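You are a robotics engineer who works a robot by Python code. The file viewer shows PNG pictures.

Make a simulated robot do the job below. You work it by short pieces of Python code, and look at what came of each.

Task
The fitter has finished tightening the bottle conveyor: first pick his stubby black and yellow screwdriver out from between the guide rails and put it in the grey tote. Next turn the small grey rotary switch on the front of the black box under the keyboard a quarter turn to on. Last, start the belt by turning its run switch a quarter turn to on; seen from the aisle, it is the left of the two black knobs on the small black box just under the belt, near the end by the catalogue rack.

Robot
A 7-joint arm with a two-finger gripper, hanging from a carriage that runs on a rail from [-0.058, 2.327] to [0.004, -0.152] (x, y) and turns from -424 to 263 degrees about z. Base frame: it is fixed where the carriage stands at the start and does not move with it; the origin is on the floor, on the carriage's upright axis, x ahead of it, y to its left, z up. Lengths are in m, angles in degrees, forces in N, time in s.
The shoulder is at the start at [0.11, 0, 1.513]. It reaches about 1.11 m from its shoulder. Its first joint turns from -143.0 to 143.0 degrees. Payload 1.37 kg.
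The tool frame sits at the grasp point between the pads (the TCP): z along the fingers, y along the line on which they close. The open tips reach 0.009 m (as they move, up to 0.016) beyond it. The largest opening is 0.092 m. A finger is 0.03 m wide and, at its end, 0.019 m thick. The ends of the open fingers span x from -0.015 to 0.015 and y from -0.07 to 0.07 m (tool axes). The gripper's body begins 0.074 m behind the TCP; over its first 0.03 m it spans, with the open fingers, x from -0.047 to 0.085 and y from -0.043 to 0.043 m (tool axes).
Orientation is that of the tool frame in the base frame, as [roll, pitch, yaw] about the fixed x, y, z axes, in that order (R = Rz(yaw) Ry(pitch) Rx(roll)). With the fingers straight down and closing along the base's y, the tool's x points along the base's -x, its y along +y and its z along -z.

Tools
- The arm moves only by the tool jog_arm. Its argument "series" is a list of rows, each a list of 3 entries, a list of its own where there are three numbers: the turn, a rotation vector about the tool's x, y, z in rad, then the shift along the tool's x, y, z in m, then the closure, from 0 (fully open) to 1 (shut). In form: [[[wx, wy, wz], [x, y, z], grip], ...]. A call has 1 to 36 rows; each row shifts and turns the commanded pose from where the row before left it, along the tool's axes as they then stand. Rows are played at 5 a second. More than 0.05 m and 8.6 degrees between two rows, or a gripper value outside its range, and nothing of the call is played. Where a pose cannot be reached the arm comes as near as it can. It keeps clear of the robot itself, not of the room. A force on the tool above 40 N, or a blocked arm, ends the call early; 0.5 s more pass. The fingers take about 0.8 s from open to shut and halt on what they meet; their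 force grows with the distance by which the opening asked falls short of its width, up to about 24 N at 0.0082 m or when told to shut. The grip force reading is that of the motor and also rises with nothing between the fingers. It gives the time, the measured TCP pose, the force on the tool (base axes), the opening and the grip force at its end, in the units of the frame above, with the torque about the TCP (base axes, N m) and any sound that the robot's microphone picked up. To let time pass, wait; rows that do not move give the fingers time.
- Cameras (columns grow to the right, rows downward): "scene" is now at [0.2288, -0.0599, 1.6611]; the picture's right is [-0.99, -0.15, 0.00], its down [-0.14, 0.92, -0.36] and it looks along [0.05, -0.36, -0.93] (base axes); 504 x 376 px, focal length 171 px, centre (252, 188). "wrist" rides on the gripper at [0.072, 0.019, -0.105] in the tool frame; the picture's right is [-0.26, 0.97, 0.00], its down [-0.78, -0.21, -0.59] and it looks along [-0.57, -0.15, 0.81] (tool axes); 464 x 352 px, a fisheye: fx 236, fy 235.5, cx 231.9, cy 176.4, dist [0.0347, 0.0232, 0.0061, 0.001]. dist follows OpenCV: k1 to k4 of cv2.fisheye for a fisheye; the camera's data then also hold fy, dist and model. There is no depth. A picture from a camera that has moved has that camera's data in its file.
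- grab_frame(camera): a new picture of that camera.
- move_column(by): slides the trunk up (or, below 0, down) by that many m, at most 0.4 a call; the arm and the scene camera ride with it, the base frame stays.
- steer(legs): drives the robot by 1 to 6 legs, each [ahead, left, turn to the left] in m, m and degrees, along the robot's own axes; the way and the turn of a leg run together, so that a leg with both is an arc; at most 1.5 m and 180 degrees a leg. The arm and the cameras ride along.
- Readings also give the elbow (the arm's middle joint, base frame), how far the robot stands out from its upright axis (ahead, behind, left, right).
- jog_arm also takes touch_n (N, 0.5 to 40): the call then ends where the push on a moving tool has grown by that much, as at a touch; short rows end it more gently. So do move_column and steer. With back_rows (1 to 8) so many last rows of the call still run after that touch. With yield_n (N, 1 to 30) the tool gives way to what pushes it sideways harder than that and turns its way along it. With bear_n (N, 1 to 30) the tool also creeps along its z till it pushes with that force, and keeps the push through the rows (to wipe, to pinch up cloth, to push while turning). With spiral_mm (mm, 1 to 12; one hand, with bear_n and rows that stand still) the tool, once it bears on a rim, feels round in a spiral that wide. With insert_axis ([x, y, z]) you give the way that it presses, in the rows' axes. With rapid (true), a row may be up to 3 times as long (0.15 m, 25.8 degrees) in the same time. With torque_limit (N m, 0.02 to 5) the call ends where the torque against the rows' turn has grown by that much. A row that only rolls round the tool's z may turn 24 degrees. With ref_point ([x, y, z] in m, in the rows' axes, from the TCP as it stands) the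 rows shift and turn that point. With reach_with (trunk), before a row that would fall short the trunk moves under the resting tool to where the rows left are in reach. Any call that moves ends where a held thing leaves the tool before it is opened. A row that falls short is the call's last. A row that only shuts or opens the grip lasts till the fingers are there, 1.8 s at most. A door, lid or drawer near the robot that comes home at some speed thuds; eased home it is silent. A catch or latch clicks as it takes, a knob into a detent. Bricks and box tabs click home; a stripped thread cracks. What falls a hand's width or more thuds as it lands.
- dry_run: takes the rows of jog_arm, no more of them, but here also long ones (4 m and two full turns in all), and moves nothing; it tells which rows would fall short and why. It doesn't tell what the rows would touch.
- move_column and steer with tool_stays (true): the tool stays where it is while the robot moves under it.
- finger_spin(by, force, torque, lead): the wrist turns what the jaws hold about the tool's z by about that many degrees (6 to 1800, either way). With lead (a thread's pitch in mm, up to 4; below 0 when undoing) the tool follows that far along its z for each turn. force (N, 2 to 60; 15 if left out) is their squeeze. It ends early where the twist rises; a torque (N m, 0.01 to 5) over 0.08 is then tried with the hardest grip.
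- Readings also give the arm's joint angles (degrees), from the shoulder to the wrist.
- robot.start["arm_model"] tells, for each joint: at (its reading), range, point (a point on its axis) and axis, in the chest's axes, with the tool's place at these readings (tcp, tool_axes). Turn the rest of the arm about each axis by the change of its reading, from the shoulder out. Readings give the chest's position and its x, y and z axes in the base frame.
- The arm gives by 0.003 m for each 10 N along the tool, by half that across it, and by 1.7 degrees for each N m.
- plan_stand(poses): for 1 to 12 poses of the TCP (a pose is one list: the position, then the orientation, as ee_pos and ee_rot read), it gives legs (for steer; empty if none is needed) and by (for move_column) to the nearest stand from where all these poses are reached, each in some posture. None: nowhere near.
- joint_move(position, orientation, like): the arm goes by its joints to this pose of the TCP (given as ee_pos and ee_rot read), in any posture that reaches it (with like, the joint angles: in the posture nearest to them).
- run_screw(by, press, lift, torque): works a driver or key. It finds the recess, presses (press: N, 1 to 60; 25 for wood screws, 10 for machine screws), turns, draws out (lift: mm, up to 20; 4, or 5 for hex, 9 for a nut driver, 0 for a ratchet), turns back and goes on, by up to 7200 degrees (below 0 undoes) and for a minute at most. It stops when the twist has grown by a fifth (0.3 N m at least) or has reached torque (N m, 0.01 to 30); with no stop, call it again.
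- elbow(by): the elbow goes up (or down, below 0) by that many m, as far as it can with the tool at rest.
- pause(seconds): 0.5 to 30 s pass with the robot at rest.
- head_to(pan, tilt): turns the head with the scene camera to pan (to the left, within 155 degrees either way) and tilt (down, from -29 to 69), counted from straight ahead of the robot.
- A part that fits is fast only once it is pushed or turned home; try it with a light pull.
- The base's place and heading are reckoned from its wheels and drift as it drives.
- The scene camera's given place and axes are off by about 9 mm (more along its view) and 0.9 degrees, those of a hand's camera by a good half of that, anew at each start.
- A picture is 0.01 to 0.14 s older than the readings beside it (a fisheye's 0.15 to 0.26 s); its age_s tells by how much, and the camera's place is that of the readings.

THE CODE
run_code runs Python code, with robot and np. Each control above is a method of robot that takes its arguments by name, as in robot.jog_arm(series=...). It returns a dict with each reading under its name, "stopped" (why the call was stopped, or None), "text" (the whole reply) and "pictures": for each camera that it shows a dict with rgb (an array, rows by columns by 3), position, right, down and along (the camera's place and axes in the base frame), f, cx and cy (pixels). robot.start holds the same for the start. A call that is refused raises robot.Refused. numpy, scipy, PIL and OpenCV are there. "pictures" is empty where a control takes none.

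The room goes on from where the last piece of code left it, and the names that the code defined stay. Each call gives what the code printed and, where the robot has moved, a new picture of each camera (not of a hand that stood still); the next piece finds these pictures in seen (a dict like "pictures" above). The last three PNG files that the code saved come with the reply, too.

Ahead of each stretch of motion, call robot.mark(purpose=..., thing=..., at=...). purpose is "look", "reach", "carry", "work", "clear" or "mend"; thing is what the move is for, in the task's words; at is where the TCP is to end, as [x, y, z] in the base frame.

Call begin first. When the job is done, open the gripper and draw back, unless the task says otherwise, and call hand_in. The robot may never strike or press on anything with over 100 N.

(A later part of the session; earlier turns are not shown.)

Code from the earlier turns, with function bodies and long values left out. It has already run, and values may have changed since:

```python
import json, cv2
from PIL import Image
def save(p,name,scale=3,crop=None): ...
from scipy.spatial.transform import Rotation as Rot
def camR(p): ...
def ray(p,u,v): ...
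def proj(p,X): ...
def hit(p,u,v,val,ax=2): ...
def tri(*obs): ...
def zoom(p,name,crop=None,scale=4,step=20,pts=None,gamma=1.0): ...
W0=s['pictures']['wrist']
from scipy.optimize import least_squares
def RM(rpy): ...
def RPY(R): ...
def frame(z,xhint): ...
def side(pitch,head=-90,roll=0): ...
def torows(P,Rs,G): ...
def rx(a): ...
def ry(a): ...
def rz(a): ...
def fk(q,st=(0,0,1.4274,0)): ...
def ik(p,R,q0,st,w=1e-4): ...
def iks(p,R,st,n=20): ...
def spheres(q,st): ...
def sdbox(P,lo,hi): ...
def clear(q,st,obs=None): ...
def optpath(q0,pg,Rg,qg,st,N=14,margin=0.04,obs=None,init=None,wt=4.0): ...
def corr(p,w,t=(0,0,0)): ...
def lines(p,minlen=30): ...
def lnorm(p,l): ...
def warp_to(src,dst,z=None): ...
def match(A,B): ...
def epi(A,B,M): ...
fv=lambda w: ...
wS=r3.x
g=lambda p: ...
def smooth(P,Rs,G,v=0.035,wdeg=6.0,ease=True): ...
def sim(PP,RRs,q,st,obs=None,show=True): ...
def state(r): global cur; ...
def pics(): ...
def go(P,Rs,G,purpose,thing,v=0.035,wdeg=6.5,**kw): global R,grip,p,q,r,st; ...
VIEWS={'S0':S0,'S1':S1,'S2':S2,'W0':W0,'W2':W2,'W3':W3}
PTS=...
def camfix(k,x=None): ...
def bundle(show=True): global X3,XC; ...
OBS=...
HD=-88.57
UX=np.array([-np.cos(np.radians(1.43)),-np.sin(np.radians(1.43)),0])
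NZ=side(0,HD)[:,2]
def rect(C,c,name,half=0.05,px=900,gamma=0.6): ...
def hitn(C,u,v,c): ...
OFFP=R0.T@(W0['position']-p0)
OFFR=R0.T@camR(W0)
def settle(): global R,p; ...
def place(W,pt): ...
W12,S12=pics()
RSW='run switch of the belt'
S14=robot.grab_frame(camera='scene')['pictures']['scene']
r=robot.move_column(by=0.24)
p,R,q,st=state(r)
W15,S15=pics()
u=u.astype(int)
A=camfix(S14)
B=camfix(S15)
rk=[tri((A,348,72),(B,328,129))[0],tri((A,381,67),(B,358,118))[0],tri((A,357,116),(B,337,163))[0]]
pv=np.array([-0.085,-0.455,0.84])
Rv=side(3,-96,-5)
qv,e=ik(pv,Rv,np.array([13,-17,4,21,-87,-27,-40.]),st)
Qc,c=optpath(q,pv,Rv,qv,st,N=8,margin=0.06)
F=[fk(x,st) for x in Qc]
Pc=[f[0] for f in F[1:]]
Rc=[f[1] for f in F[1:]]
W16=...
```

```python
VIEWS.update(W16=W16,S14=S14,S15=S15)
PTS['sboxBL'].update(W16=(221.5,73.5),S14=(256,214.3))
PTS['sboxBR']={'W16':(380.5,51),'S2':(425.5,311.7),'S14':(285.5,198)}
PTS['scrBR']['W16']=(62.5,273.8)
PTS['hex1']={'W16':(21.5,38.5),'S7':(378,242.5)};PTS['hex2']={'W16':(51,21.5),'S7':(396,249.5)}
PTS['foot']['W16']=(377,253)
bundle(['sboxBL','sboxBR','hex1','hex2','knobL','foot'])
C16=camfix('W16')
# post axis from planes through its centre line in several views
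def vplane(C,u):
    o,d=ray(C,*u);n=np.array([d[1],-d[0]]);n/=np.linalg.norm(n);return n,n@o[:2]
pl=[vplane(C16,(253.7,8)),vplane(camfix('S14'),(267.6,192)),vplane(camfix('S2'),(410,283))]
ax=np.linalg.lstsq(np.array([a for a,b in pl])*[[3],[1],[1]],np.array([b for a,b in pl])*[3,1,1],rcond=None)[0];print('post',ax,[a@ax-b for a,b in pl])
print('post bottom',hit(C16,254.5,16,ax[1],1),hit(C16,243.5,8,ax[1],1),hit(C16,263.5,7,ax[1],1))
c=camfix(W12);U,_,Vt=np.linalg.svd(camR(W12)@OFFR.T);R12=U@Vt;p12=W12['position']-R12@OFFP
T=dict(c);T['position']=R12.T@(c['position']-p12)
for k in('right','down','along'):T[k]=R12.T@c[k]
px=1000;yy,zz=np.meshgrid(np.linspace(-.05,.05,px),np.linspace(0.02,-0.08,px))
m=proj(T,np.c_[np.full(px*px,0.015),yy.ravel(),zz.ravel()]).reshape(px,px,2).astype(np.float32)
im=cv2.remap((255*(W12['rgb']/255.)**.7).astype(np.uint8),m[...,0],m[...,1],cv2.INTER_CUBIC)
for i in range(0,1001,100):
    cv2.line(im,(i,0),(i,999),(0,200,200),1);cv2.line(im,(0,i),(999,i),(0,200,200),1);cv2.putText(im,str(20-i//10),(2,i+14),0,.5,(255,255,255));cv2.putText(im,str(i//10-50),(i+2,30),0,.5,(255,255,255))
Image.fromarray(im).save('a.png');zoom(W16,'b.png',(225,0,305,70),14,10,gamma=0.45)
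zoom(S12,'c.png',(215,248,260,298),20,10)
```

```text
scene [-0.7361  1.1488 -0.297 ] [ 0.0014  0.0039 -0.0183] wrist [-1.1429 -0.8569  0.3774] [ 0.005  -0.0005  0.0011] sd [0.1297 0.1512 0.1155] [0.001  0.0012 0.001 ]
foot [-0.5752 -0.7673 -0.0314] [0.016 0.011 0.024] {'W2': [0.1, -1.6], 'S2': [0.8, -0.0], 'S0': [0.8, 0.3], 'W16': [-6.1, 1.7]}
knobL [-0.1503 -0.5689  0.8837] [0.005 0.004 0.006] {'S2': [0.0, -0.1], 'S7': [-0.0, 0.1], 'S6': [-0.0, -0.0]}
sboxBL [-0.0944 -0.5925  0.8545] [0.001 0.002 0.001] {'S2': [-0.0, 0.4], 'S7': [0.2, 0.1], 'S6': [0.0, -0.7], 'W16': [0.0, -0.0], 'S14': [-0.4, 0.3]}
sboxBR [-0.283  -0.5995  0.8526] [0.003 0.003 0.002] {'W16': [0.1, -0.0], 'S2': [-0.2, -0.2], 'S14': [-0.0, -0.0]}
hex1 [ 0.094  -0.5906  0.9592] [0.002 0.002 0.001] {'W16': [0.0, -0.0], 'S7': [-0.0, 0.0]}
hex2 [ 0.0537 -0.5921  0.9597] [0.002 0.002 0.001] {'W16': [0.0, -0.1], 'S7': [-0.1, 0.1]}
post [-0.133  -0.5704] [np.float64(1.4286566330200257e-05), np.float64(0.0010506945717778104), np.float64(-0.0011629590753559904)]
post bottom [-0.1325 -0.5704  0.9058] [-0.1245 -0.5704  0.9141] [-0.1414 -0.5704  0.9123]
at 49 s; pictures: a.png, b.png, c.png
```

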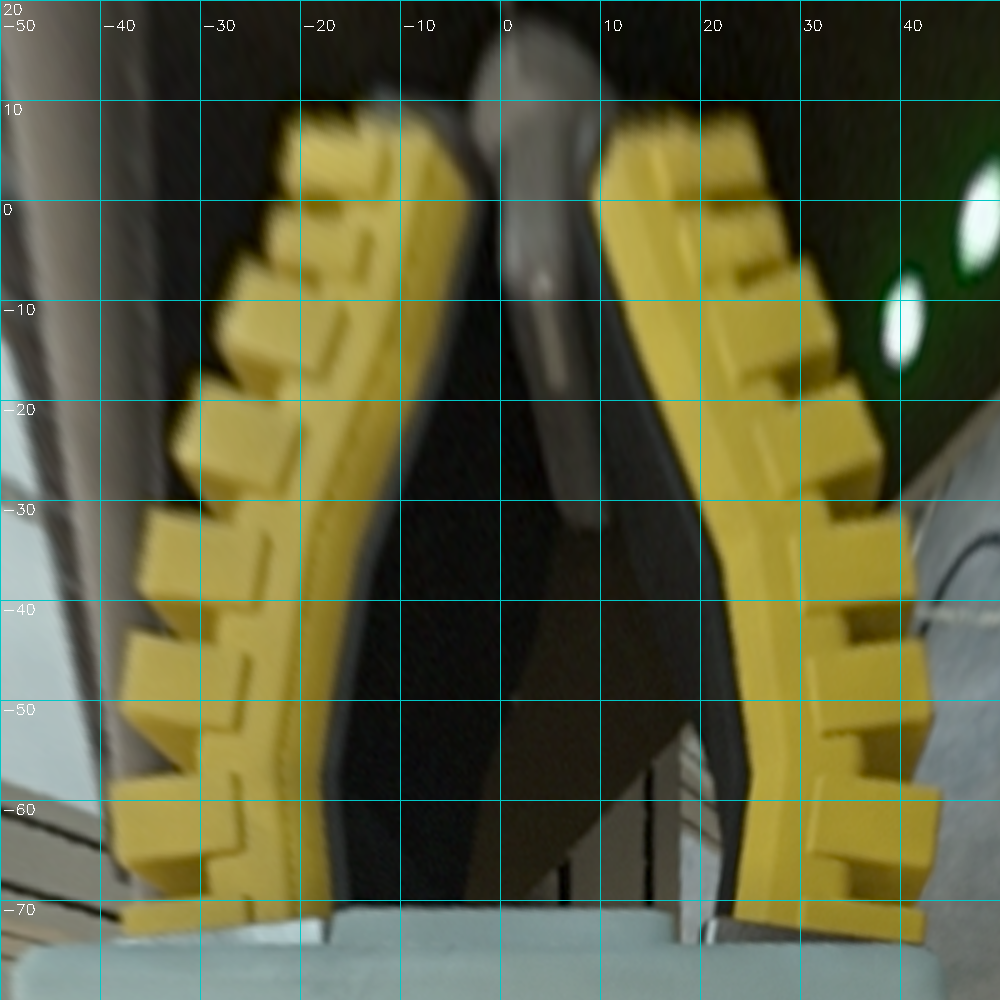

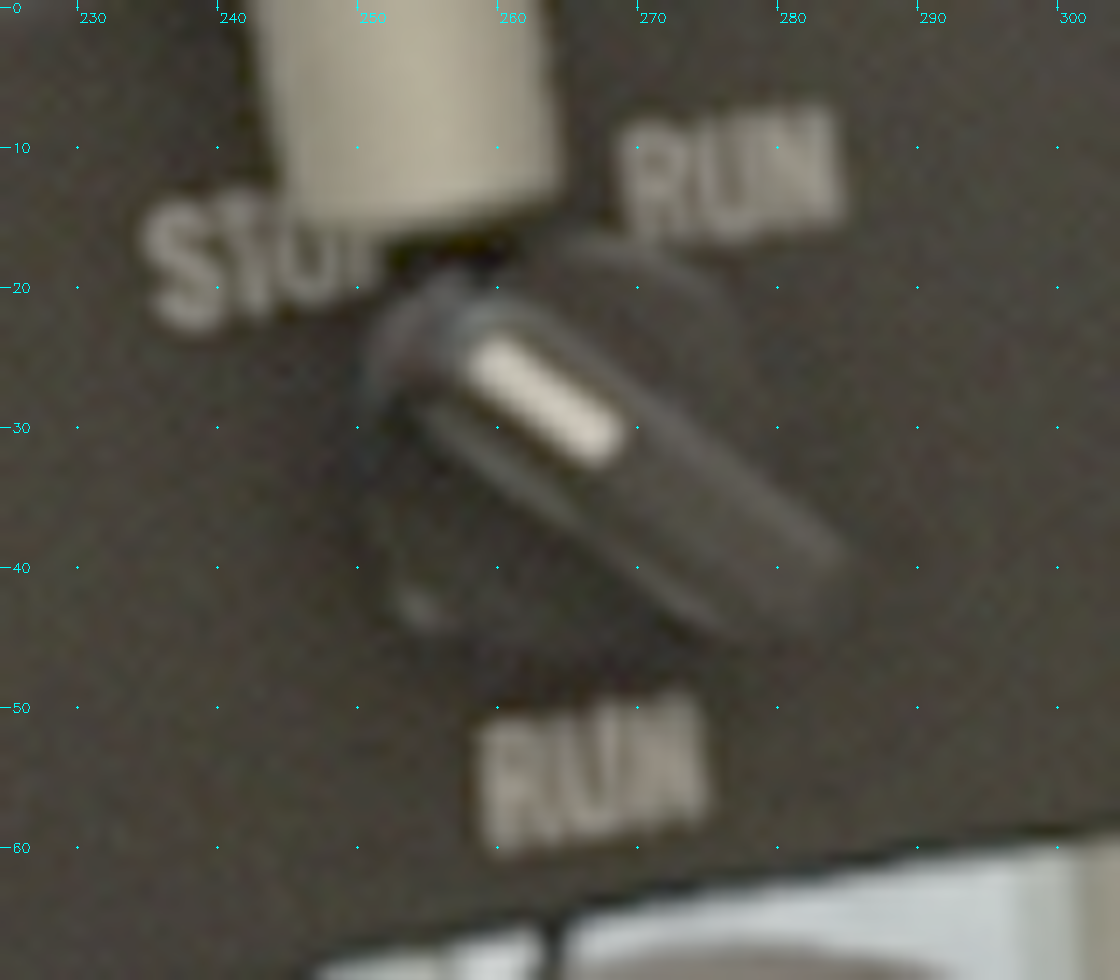

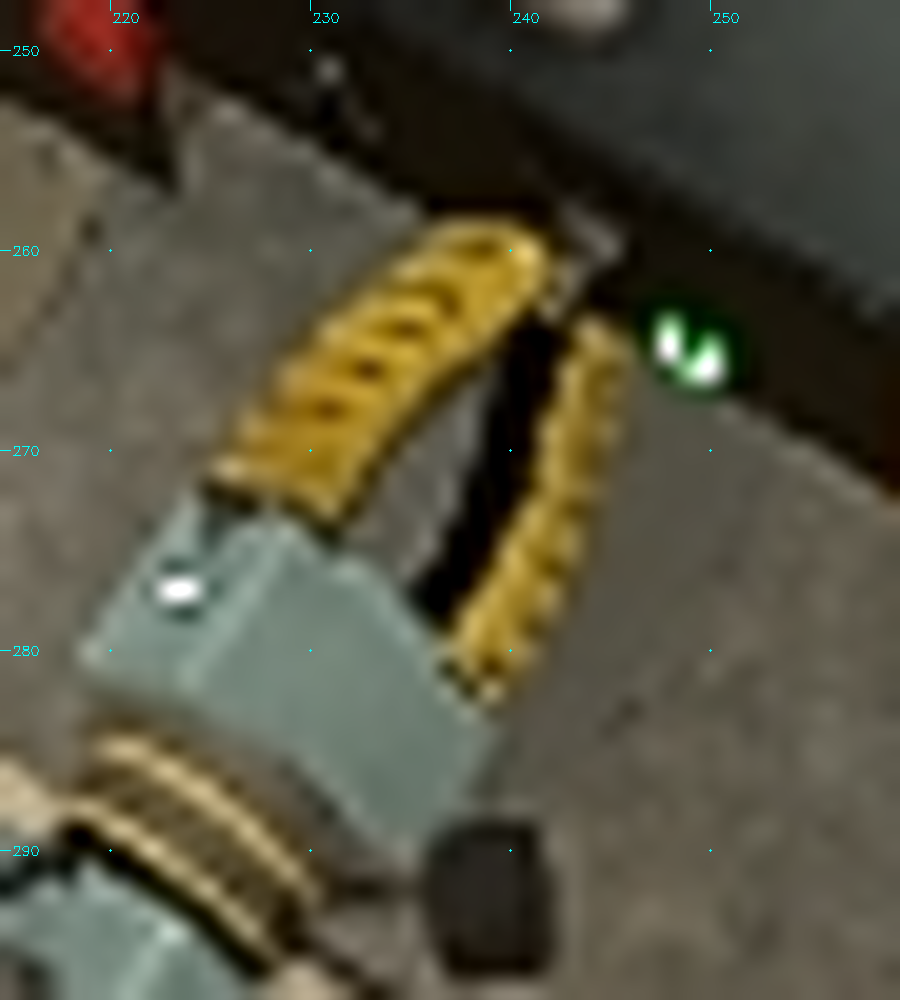

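```python
del PTS['foot']['W16']
for n,u in (('mark',(225,154.5)),('led1',(236.3,195.6)),('led2',(248.3,200.6)),('safe',(222.5,118))): PTS[n]['W11']=u
TOOLCAM=dict(W0);TOOLCAM['position']=OFFP;TOOLCAM['right'],TOOLCAM['down'],TOOLCAM['along']=OFFR.T
DV={}
def cam(k,x=None,dv=None):
    c=camfix(k,x);d=(DV if dv is None else dv).get(k,np.zeros(6));c=corr(c,d[3:]);c['position']=c['position']+d[:3];return c
def bundle(show=True):
    global XC,X3,DV
    names=list(PTS);X0=np.array([tri(*[(camfix(k),*u) for k,u in PTS[n].items()])[0] for n in names])
    vs=sorted({k for n in names for k in PTS[n]});nv=len(vs)*6
    sig=np.r_[[np.radians(.9)]*3,.007,.007,.012,[np.radians(.6)]*3,.004,.004,.006]
    sv=np.concatenate([[0.0016]*3+[np.radians(.12)]*3 if k[0]=='W' else [0.001]*3+[np.radians(.08)]*3 for k in vs])
    def f(x):
        dv=dict(zip(vs,x[12:12+nv].reshape(-1,6)));X=dict(zip(names,x[12+nv:].reshape(-1,3)))
        o=[x[:12]/sig,x[12:12+nv]/sv,(x[:3]-wS)/np.radians([.15,.2,.3]),proj(camfix(TOOLCAM,x),[0,0,-0.001])-[230.5,164.3]]
        for k in vs:
            ns=[n for n in names if k in PTS[n]]
            o.append(((np.atleast_2d(proj(cam(k,x,dv),[X[n] for n in ns]))-[PTS[n][k] for n in ns])/0.6).ravel())
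        return np.concatenate(o)
    r=least_squares(f,np.r_[XC,np.zeros(nv),X0.ravel()],loss='soft_l1',f_scale=1.5,x_scale=0.01,max_nfev=30)
    XC=r.x[:12];DV=dict(zip(vs,r.x[12:12+nv].reshape(-1,6)));X3=dict(zip(names,r.x[12+nv:].reshape(-1,3)))
    print('scene',np.degrees(XC[:3]),XC[3:6],'wrist',np.degrees(XC[6:9]),XC[9:12],proj(camfix(TOOLCAM),[0,0,-0.001]))
    for n in names:
        if show is True or n in show: print(n,X3[n],{k:(proj(cam(k),X3[n])-u).round(1).tolist() for k,u in PTS[n].items()})
bundle(['sboxBL','sboxBR','knobL'])
C16=cam('W16');pan2=(X3['sboxBL']+X3['sboxBR'])/2
cR=hitn(C16,264.8,31,pan2-0.002*NZ)+0.002*NZ;print('knob',cR,'label',hitn(C16,267,54.8,pan2),DV['W16'])
Rk=side(0,HD,-45);tgt=cR-0.017*Rk[:,0]-0.068*NZ
pA=p.copy();print(tgt)
go([tgt-0.035*NZ+[0.015,0,-0.008],tgt],[side(1,HD-2,-32),Rk],[0.68,0.68],'reach',RSW,v=0.03,wdeg=7.5)
W17,S17=pics();zoom(W17,'a.png',scale=3,gamma=0.7);zoom(W17,'b.png',(180,55,280,150),12,10,gamma=0.45)
rect(camfix(W17),cR,'c.png',half=0.05,gamma=0.45)
```

```text
scene [-0.7439  1.004  -0.2699] [ 0.0017  0.004  -0.0177] wrist [-1.0929 -0.7672  0.3824] [ 0.0029  0.0007 -0.0006] [230.3188 164.4371]
knobL [-0.1483 -0.569   0.8827] {'S2': [0.1, -0.1], 'S7': [-0.0, -0.0], 'S6': [-0.1, 0.1]}
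sboxBL [-0.0918 -0.5916  0.8552] {'S2': [0.0, 0.4], 'S7': [0.4, 0.0], 'S6': [-0.0, -0.6], 'W16': [-0.0, 0.1], 'S14': [-0.3, 0.5]}
sboxBR [-0.2801 -0.5979  0.8536] {'W16': [-0.1, 0.0], 'S2': [0.1, 0.0], 'S14': [0.2, 0.1]}
knob [-0.1416 -0.5936  0.8894] label [-0.1408 -0.5936  0.8648] [ 0.0006 -0.0003  0.0003 -0.0001 -0.0007  0.0003]
[-0.1553 -0.526   0.8774]
8 every row is in reach
clock: 51.2
ee_pos: [-0.1568, -0.5244, 0.878]
ee_rot: [90.0, -45.0, 1.2]
force: [0.1, -0.1, 0.1]
ft_torque: [-0.02, 0.03, -0.01]
gripper_width: 0.03
finger_force: 2.7
joint angles: [39.4, -15.7, 19.4, 14.9, -98.5, -21.4, -46.2]
elbow: [-0.1659, -0.14, 1.0672]
joints allow a turn about the tool's z of: [230.0, -150.0]
trunk travel left (down, up): [-0.398, 0.183]
robot x, y, heading: [-0.001, -0.1494, -0.1]
stands out: [0.308, 0.234, 0.16, 0.394]
chest position: [0.0035, -0.1493, 1.4813]
chest axes: [[1.0, 0.0, 0.0002], [0.0, 1.0, 0.0001], [-0.0002, -0.0001, 1.0]]
head pan, tilt: [-121.9, 45.0]
at 51 s; pictures: scene, wrist, a.png, b.png, c.png
```

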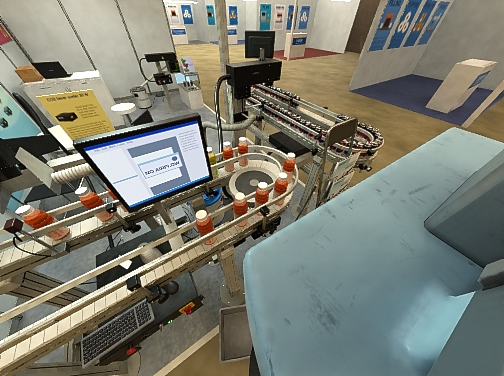

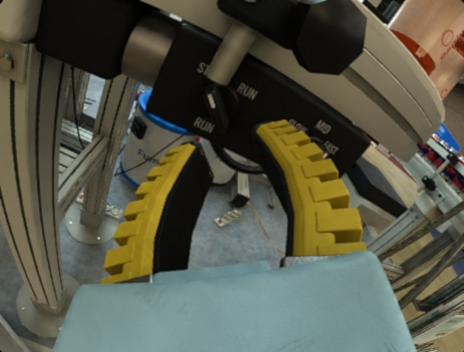

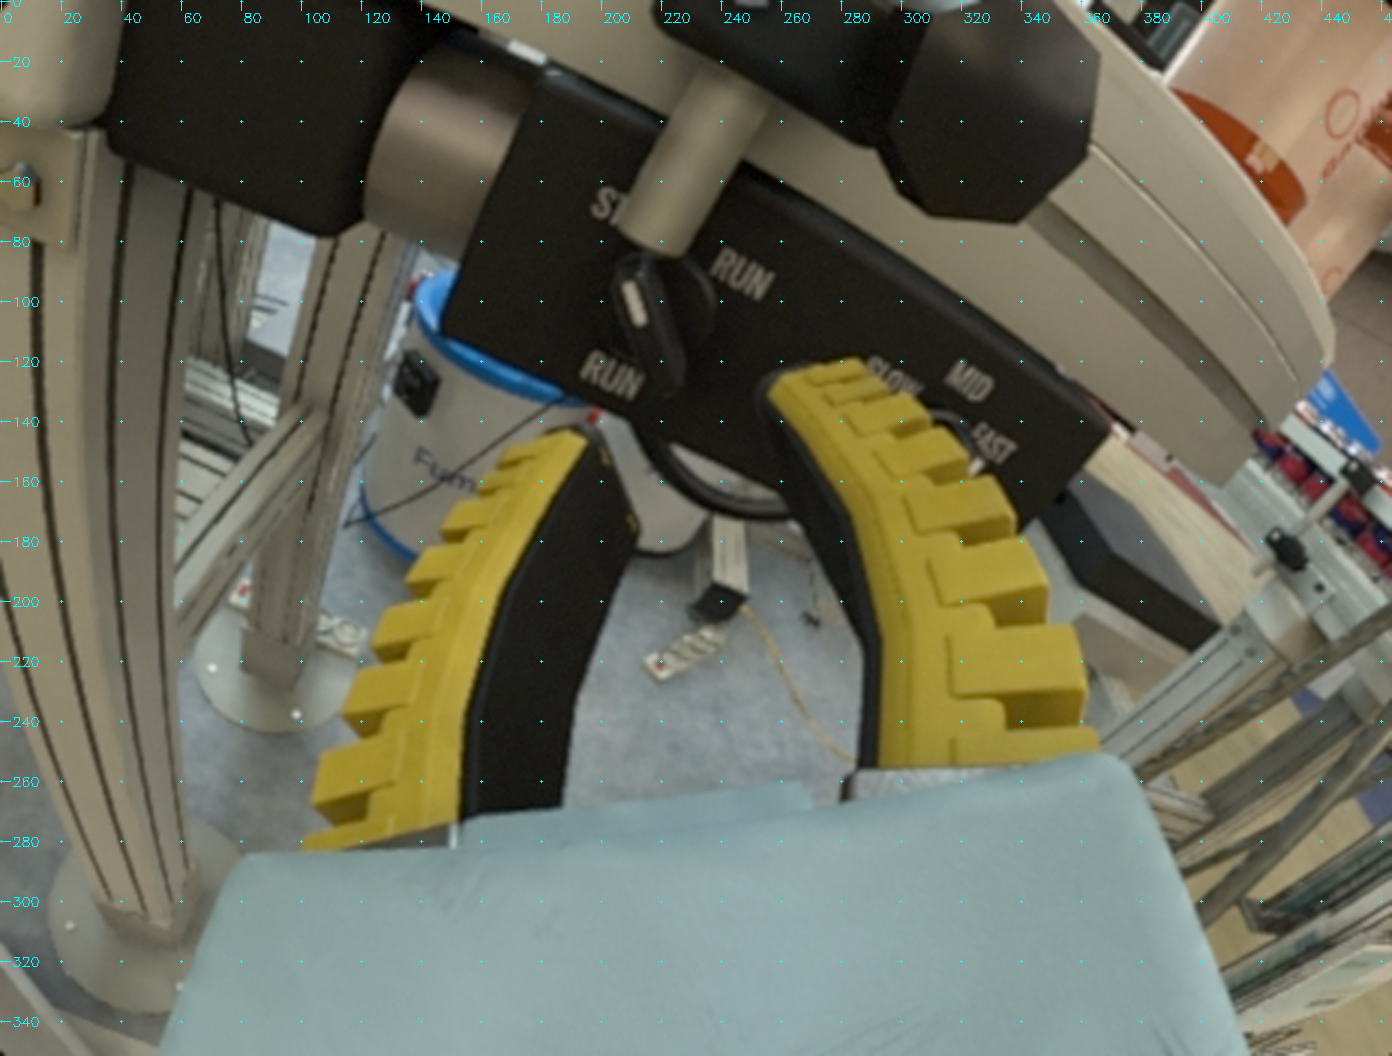

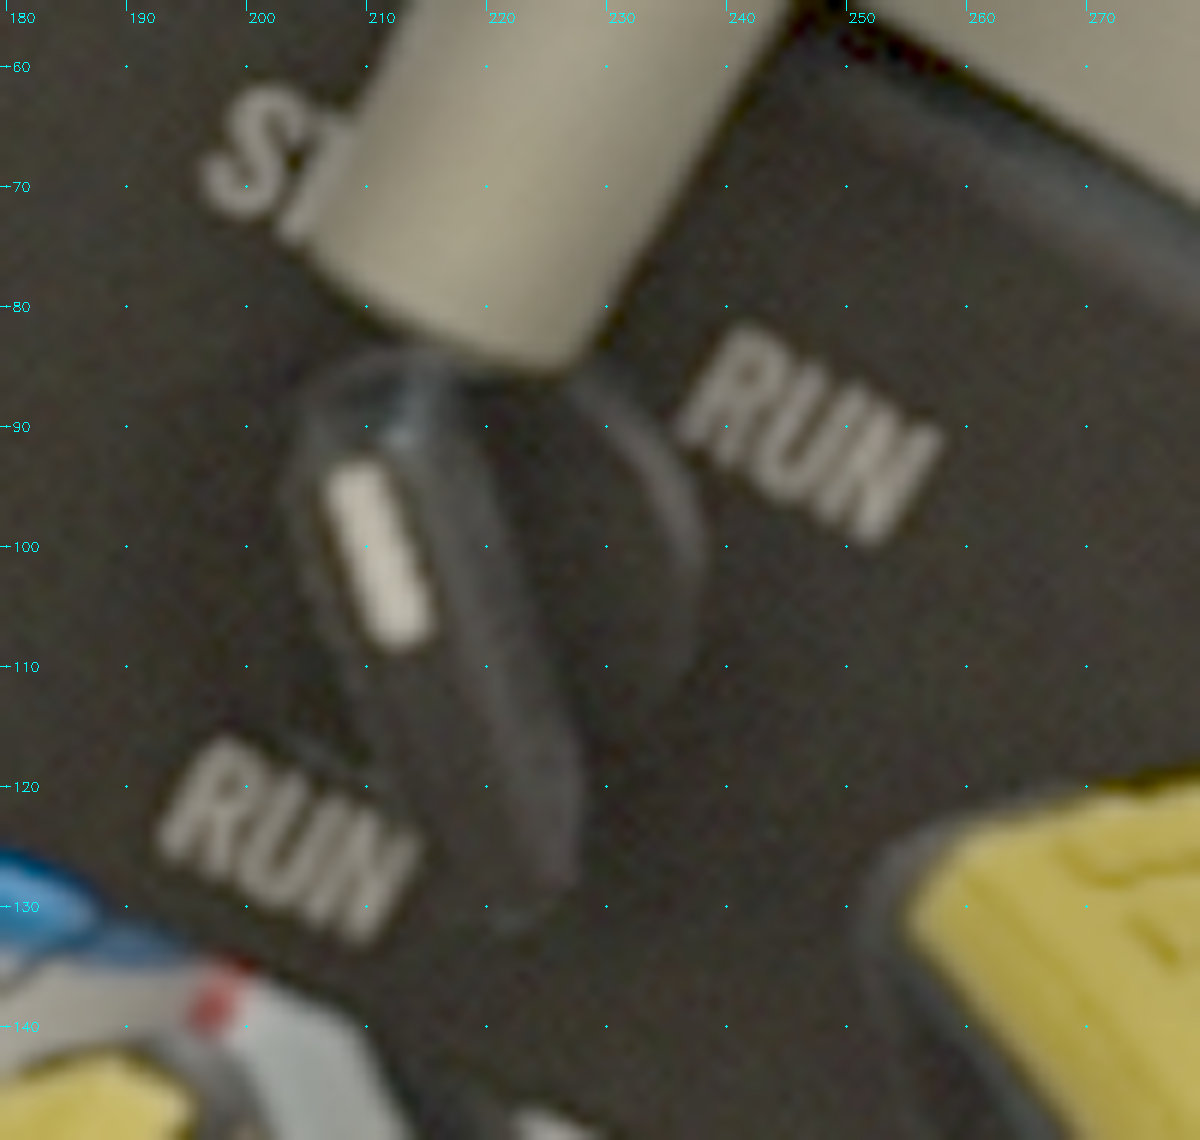

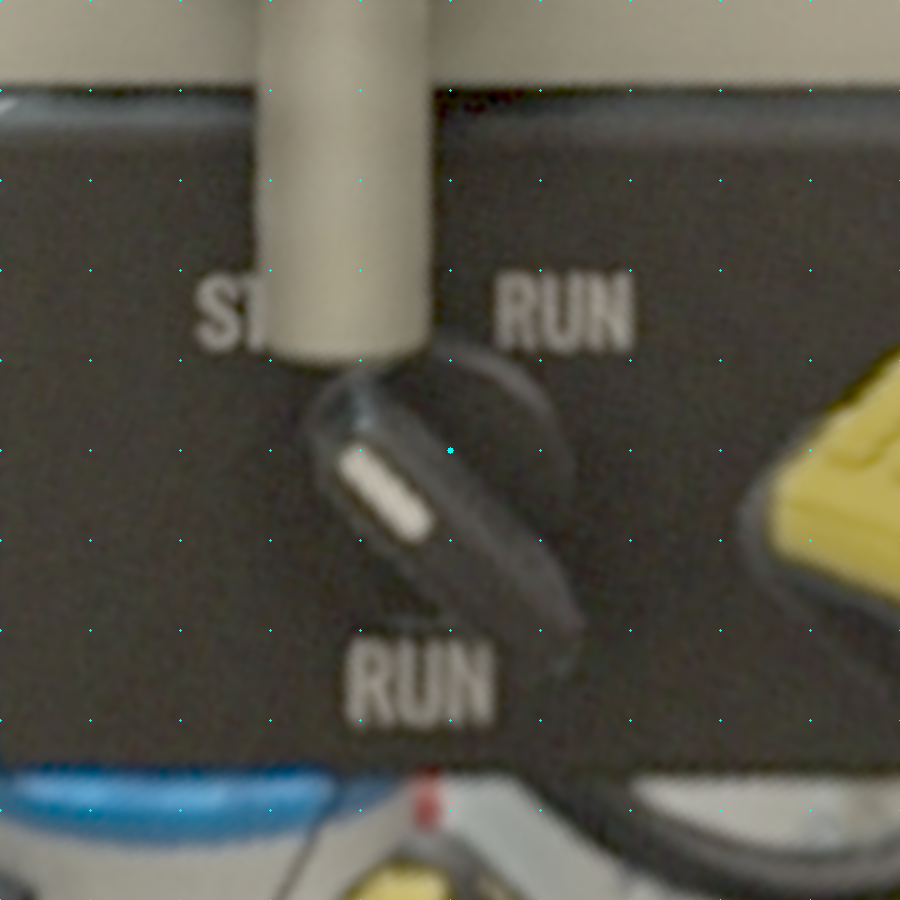

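```python
VIEWS['W17']=W17
PTS['sboxBL']['W17']=(146,110.5)
PTS['runU']={'W16':(276.8,12.3),'W17':(247,90.8)}
PTS['runD']={'W16':(267,54.8),'W17':(203.6,124.4)}
PTS['S']={'W16':(237.7,18.6),'W17':(200.8,67.2)}
PTS['mark2']={'W16':(263.4,28.1),'W17':(211,100.8)}
PTS['post']={'W16':(255,14.3),'W17':(216.3,80.7)}
PTS['legbolt']={'W16':(99.7,120.5),'W17':(6,63)}
bundle(['sboxBL','sboxBR','knobL','runU','runD','S','mark2','post','legbolt']);print(DV['W16'],DV['W17'])
def toolpose(k):
    W=VIEWS[k];U,_,Vt=np.linalg.svd(camR(W)@OFFR.T);Rr=U@Vt;return W['position']-Rr@OFFP+DV.get(k,np.zeros(6))[:3],Rr
t17,R17=toolpose('W17');t16,_=toolpose('W16');print(t17,'baseline',t17-t16,'commanded',tgt-pA)
C16=cam('W16');C17=cam('W17');pan2=(X3['runU']+X3['runD']+X3['S'])/3
tl=lambda X:(R17.T@(X-t17))
for n in ('runU','runD','S','mark2','post'): print(n,tl(X3[n]),'depth',(pan2-X3[n])@NZ)
print('bar top',tl(hitn(C17,207.5,90,X3['mark2'])),'tail',tl(hitn(C17,221.5,132,X3['mark2'])),tl(hitn(C16,283.5,44,X3['mark2'])))
rim=np.array([hitn(C17,*u,pan2-0.002*NZ) for u in ((228,85.5),(234.5,91),(238,99),(237.5,109),(203,115.5))]+[hitn(C16,*u,pan2-0.002*NZ) for u in ((265,15.8),(274,19),(254,44),(250.3,29))])
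uv=np.c_[(rim-cR)@UX,(rim-cR)[:,2]];f_=least_squares(lambda x:np.hypot(*(uv-x[:2]).T)-x[2],[0,0,.015]);print('collar',f_.x,f_.fun)
cR2=cR+f_.x[0]*UX+[0,0,f_.x[1]];cR2+=((pan2-cR2)@NZ)*NZ;print('axis',cR2,tl(cR2))
print('post u,v',(X3['post']-cR2)@UX,(X3['post']-cR2)[2],'label u',(X3['runD']-cR2)@UX)
```

```text
scene [-0.7403  0.9915 -0.2647] [ 0.0018  0.0043 -0.0171] wrist [-1.1003 -0.7758  0.3904] [ 0.003   0.0007 -0.0005] [230.2487 164.3207]
knobL [-0.1479 -0.5691  0.8821] {'S2': [0.1, -0.1], 'S7': [-0.0, -0.0], 'S6': [-0.1, 0.1]}
sboxBL [-0.0916 -0.5919  0.8543] {'S2': [0.1, 0.4], 'S7': [0.3, -0.0], 'S6': [-0.0, -0.6], 'W16': [0.4, 0.2], 'S14': [-0.3, 0.5], 'W17': [-0.2, -0.3]}
sboxBR [-0.2794 -0.5983  0.8531] {'W16': [-0.0, 0.0], 'S2': [0.0, -0.1], 'S14': [0.1, 0.1]}
runU [-0.1558 -0.5948  0.9051] {'W16': [-0.1, -0.1], 'W17': [0.1, 0.1]}
runD [-0.1393 -0.5914  0.865 ] {'W16': [-0.4, -0.1], 'W17': [0.2, 0.2]}
S [-0.1171 -0.5917  0.9053] {'W16': [-0.2, -0.1], 'W17': [0.1, 0.2]}
mark2 [-0.1339 -0.564   0.8951] {'W16': [-0.4, -0.1], 'W17': [0.1, 0.3]}
post [-0.1306 -0.5708  0.9071] {'W16': [0.5, 0.2], 'W17': [-0.2, -0.4]}
legbolt [ 0.0517 -0.5883  0.843 ] {'W16': [0.2, 0.1], 'W17': [-0.1, -0.1]}
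[ 0.0012 -0.001  -0.0002 -0.0002 -0.0005 -0.0002] [-0.001   0.0008  0.0008 -0.     -0.      0.0006]
[-0.1566 -0.5265  0.8813] baseline [-0.0719 -0.0689  0.0403] commanded [-0.0706 -0.0714  0.0381]
runU [0.0164 0.0172 0.0683] depth -0.0016831585573551325
runD [-0.0002 -0.023   0.0652] depth 0.00125504561992741
S [ 0.0439 -0.0101  0.066 ] depth 0.00042811293742794427
mark2 [ 0.0253 -0.0059  0.038 ] depth 0.028492561070740417
post [0.036  0.0004 0.0448] depth 0.02163549459011476
bar top [ 0.033  -0.0057  0.038 ] tail [ 0.002  -0.0061  0.0381] [ 0.0019 -0.0063  0.0381]
collar [-0.0007 -0.0023  0.0157] [-0.     -0.0002 -0.0004 -0.0002  0.0003  0.0008  0.0002 -0.     -0.0005]
axis [-0.1409 -0.5927  0.8871] [ 0.0143 -0.0061  0.0665]
post u,v -0.010848586090008428 0.019937539004840743 label u -0.0016844942207956475
at 51 s; pictures: none, as the robot has not moved
```

```python
dl=np.array([-0.0002,-0.006,0.0415])
robot.mark(purpose='reach',thing=RSW,at=(t17+R17@dl).tolist())
wz=np.array([.12,.24,.28,.24,.12]);wy=np.array([.25,.4,.25,.1,0])
r=robot.jog_arm(series=[[[0,0,0],[float(dl[0]*b),float(dl[1]*b),float(dl[2]*a)],0.72] for a,b in zip(wz,wy)]);print(r['text']);p,R,q,st=state(r);grip=0.72
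W18,S18=pics();zoom(W18,'a.png',(160,60,300,200),8,10,gamma=0.45,pts=proj(camfix(TOOLCAM),[tl(X3[n])-dl for n in('runU','runD','S','mark2','post')]))
```

```text
clock: 52.6
ee_pos: [-0.1532, -0.5665, 0.8742]
ee_rot: [89.9, -45.0, 1.2]
force: [0.3, -0.6, -0.4]
ft_torque: [-0.01, -0.01, 0.01]
gripper_width: 0.0269
finger_force: 2.4
joint angles: [36.6, -14.1, 20.0, 13.2, -97.9, -20.6, -43.8]
elbow: [-0.1536, -0.1763, 1.054]
joints allow a turn about the tool's z of: [220.0, -150.0]
trunk travel left (down, up): [-0.398, 0.183]
robot x, y, heading: [-0.001, -0.1494, -0.1]
stands out: [0.308, 0.22, 0.146, 0.435]
chest position: [0.0034, -0.1494, 1.4813]
chest axes: [[1.0, 0.0, 0.0001], [0.0, 1.0, -0.0001], [-0.0001, 0.0001, 1.0]]
head pan, tilt: [-121.9, 45.0]
at 53 s; pictures: scene, wrist, a.png
```

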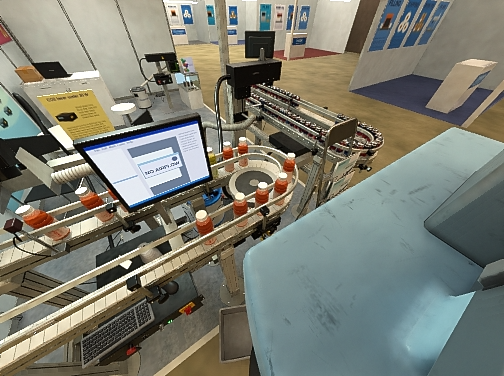

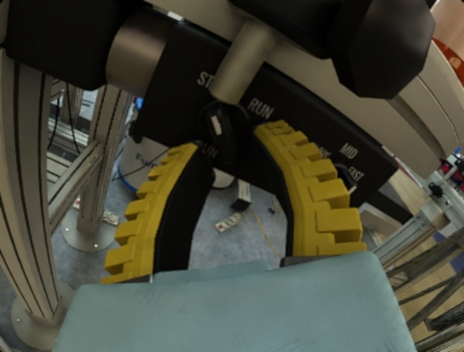

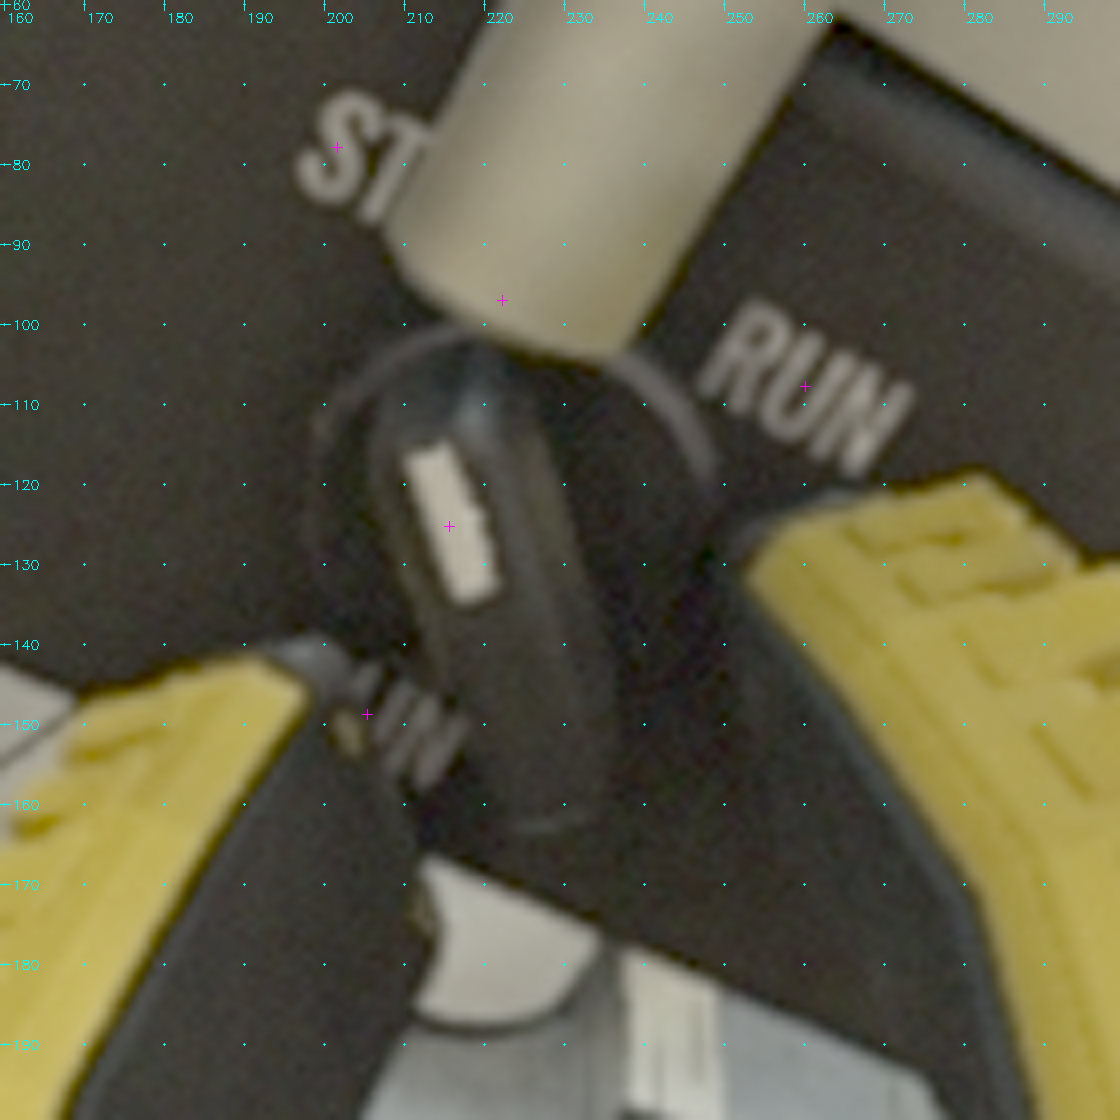

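```python
robot.mark(purpose='reach',thing=RSW,at=p.tolist())
r=robot.jog_arm(series=[[[0,0,0],[0,0,0],1.0]]);print(r['text']);p,R,q,st=state(r);grip=1.0
if r['stopped'] is None and 0.001<r['gripper_width']<0.016 and np.linalg.norm(r['force'])<12:
    robot.mark(purpose='work',thing=RSW,at=(p+R@np.array([0.017,-0.017,0])).tolist())
    steps=[3,6]+[7.5]*9+[6,4.5,3]
    r=robot.jog_arm(series=[[[0,0,float(np.radians(a))],[0,0,0],1.0] for a in steps],torque_limit=0.6,ref_point=[0.017,0,0]);print(r['text']);p,R,q,st=state(r)
    print('roll',np.degrees(Rot.from_matrix(side(0,HD).T@R).as_rotvec()))
W19,S19=pics();zoom(W19,'a.png',scale=3,gamma=0.6)
```

```text
clock: 53.3
ee_pos: [-0.1524, -0.565, 0.8747]
ee_rot: [89.9, -45.0, 1.2]
force: [-2.3, 3.5, 0.4]
mean force: [-0.41, 1.18, 0.86]
ft_torque: [-0.03, -0.01, 0.01]
gripper_width: 0.0031
finger_force: 23.7
joint angles: [36.7, -14.1, 20.0, 13.2, -97.9, -20.6, -43.9]
elbow: [-0.1559, -0.1752, 1.0536]
joints allow a turn about the tool's z of: [220.0, -150.0]
trunk travel left (down, up): [-0.398, 0.183]
robot x, y, heading: [-0.001, -0.1493, -0.1]
stands out: [0.308, 0.221, 0.147, 0.432]
chest position: [0.0032, -0.1491, 1.4814]
chest axes: [[1.0, -0.0001, -0.0002], [0.0001, 1.0, 0.0003], [0.0002, -0.0003, 1.0]]
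head pan, tilt: [-121.9, 45.0]
clock: 56.4
ee_pos: [-0.1293, -0.5646, 0.8745]
ee_rot: [-89.6, -45.6, -179.4]
force: [0.4, 3.8, 1.9]
ft_torque: [0.01, 0.11, -0.01]
gripper_width: 0.0033
finger_force: 23.9
joint angles: [21.3, -17.0, 17.0, 16.1, -81.3, -23.6, 33.6]
elbow: [-0.1718, -0.2025, 1.069]
joints allow a turn about the tool's z of: [140.0, -240.0]
trunk travel left (down, up): [-0.398, 0.183]
robot x, y, heading: [-0.001, -0.1494, -0.1]
stands out: [0.308, 0.235, 0.12, 0.432]
chest position: [0.0034, -0.149, 1.4812]
chest axes: [[1.0, 0.0001, 0.0], [-0.0001, 1.0, 0.0004], [0.0, -0.0004, 1.0]]
head pan, tilt: [-121.9, 45.0]
heard: click
roll [-0.4083  0.4766 44.3975]
at 57 s; pictures: scene, wrist, a.png
```

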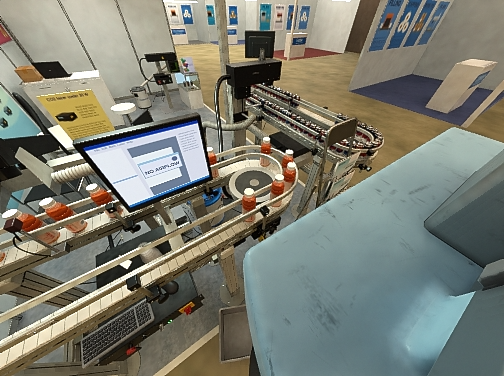

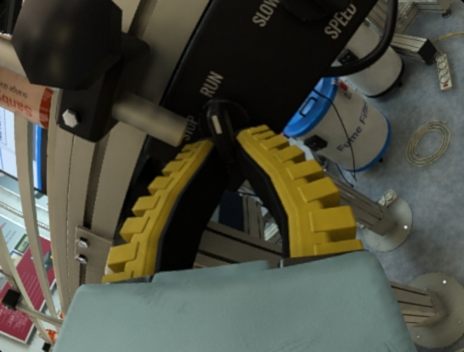

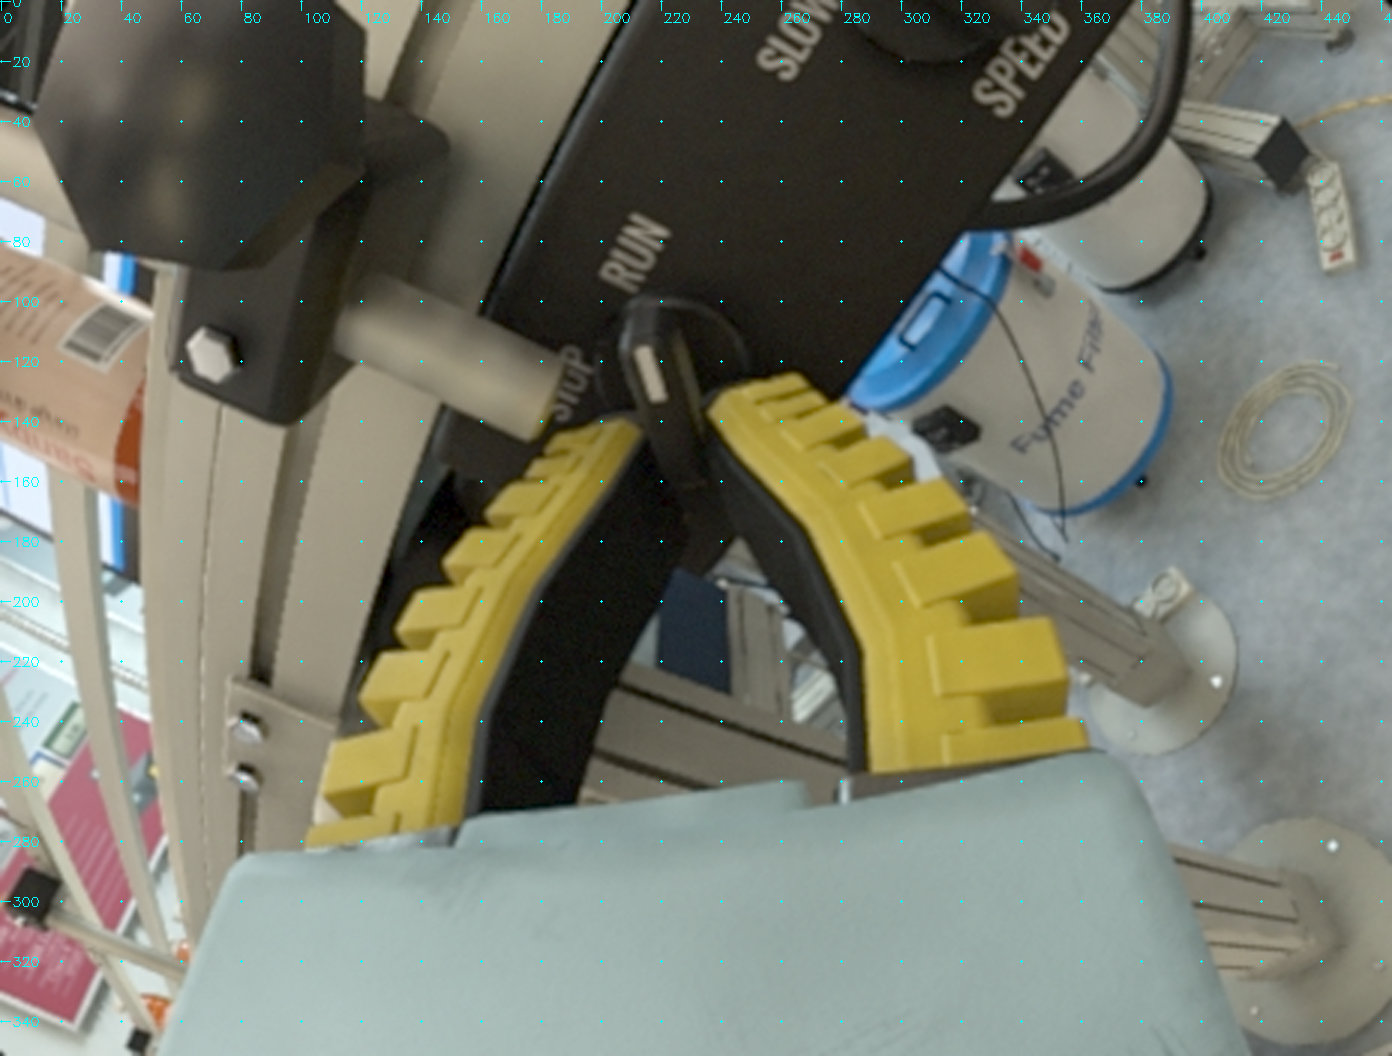

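```python
rows=[[[0,0,0],[0,0,0],0.78]]+[[[0,0,0],[-a,0,-d],g] for a,d,g in ((.002,.008,.78),(.003,.02,.78),(.003,.03,.7),(.002,.035,.45),(0,.028,.2),(0,.016,0),(0,.006,0))]
d=robot.dry_run(series=rows)['text'];print(d)
if d.startswith('every'):
    robot.mark(purpose='clear',thing=RSW,at=(p+R@np.array([-0.01,0,-0.143])).tolist())
    r=robot.jog_arm(series=rows);print(r['text']);p,R,q,st=state(r);grip=0
    W20,S20=pics()
    r=robot.pause(seconds=4);print(r['text'])
    W21,S21=pics()
    rect(camfix(W21),cR2+0.04*UX,'a.png',half=0.1,gamma=0.5);zoom(S20,'b.png',(0,100,330,376),4);zoom(S21,'c.png',(0,100,330,376),4)
```

```text
every row is in reach
clock: 63.0
ee_pos: [-0.124, -0.4245, 0.8666]
ee_rot: [-89.9, -45.2, -178.9]
force: [-0.2, -0.2, 0.2]
ft_torque: [0.0, 0.01, 0.02]
gripper_width: 0.0914
finger_force: 0.0
joint angles: [17.9, -19.5, 4.6, 19.0, -99.3, -27.4, 28.5]
elbow: [-0.1896, -0.0945, 1.0744]
joints allow a turn about the tool's z of: [140.0, -240.0]
trunk travel left (down, up): [-0.398, 0.183]
robot x, y, heading: [-0.001, -0.1494, -0.1]
stands out: [0.308, 0.259, 0.124, 0.288]
chest position: [0.0033, -0.1494, 1.4813]
chest axes: [[1.0, 0.0, 0.0], [0.0, 1.0, -0.0001], [0.0, 0.0001, 1.0]]
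head pan, tilt: [-121.9, 45.0]
clock: 67.7
ee_pos: [-0.1238, -0.424, 0.8665]
ee_rot: [-89.9, -45.2, -178.9]
force: [-0.4, 0.5, 0.0]
mean force: [-0.04, 0.0, 0.01]
ft_torque: [-0.01, 0.01, -0.05]
gripper_width: 0.0914
finger_force: 0.0
joint angles: [17.9, -19.5, 4.6, 19.0, -99.4, -27.4, 28.5]
elbow: [-0.1902, -0.0938, 1.0714]
trunk travel left (down, up): [-0.398, 0.183]
robot x, y, heading: [-0.001, -0.1494, -0.1]
stands out: [0.308, 0.259, 0.124, 0.288]
chest position: [0.0034, -0.1494, 1.4813]
chest axes: [[1.0, 0.0, 0.0], [0.0, 1.0, 0.0], [0.0, 0.0, 1.0]]
head pan, tilt: [-121.9, 45.0]
at 68 s; pictures: scene, wrist, a.png, b.png, c.png
```

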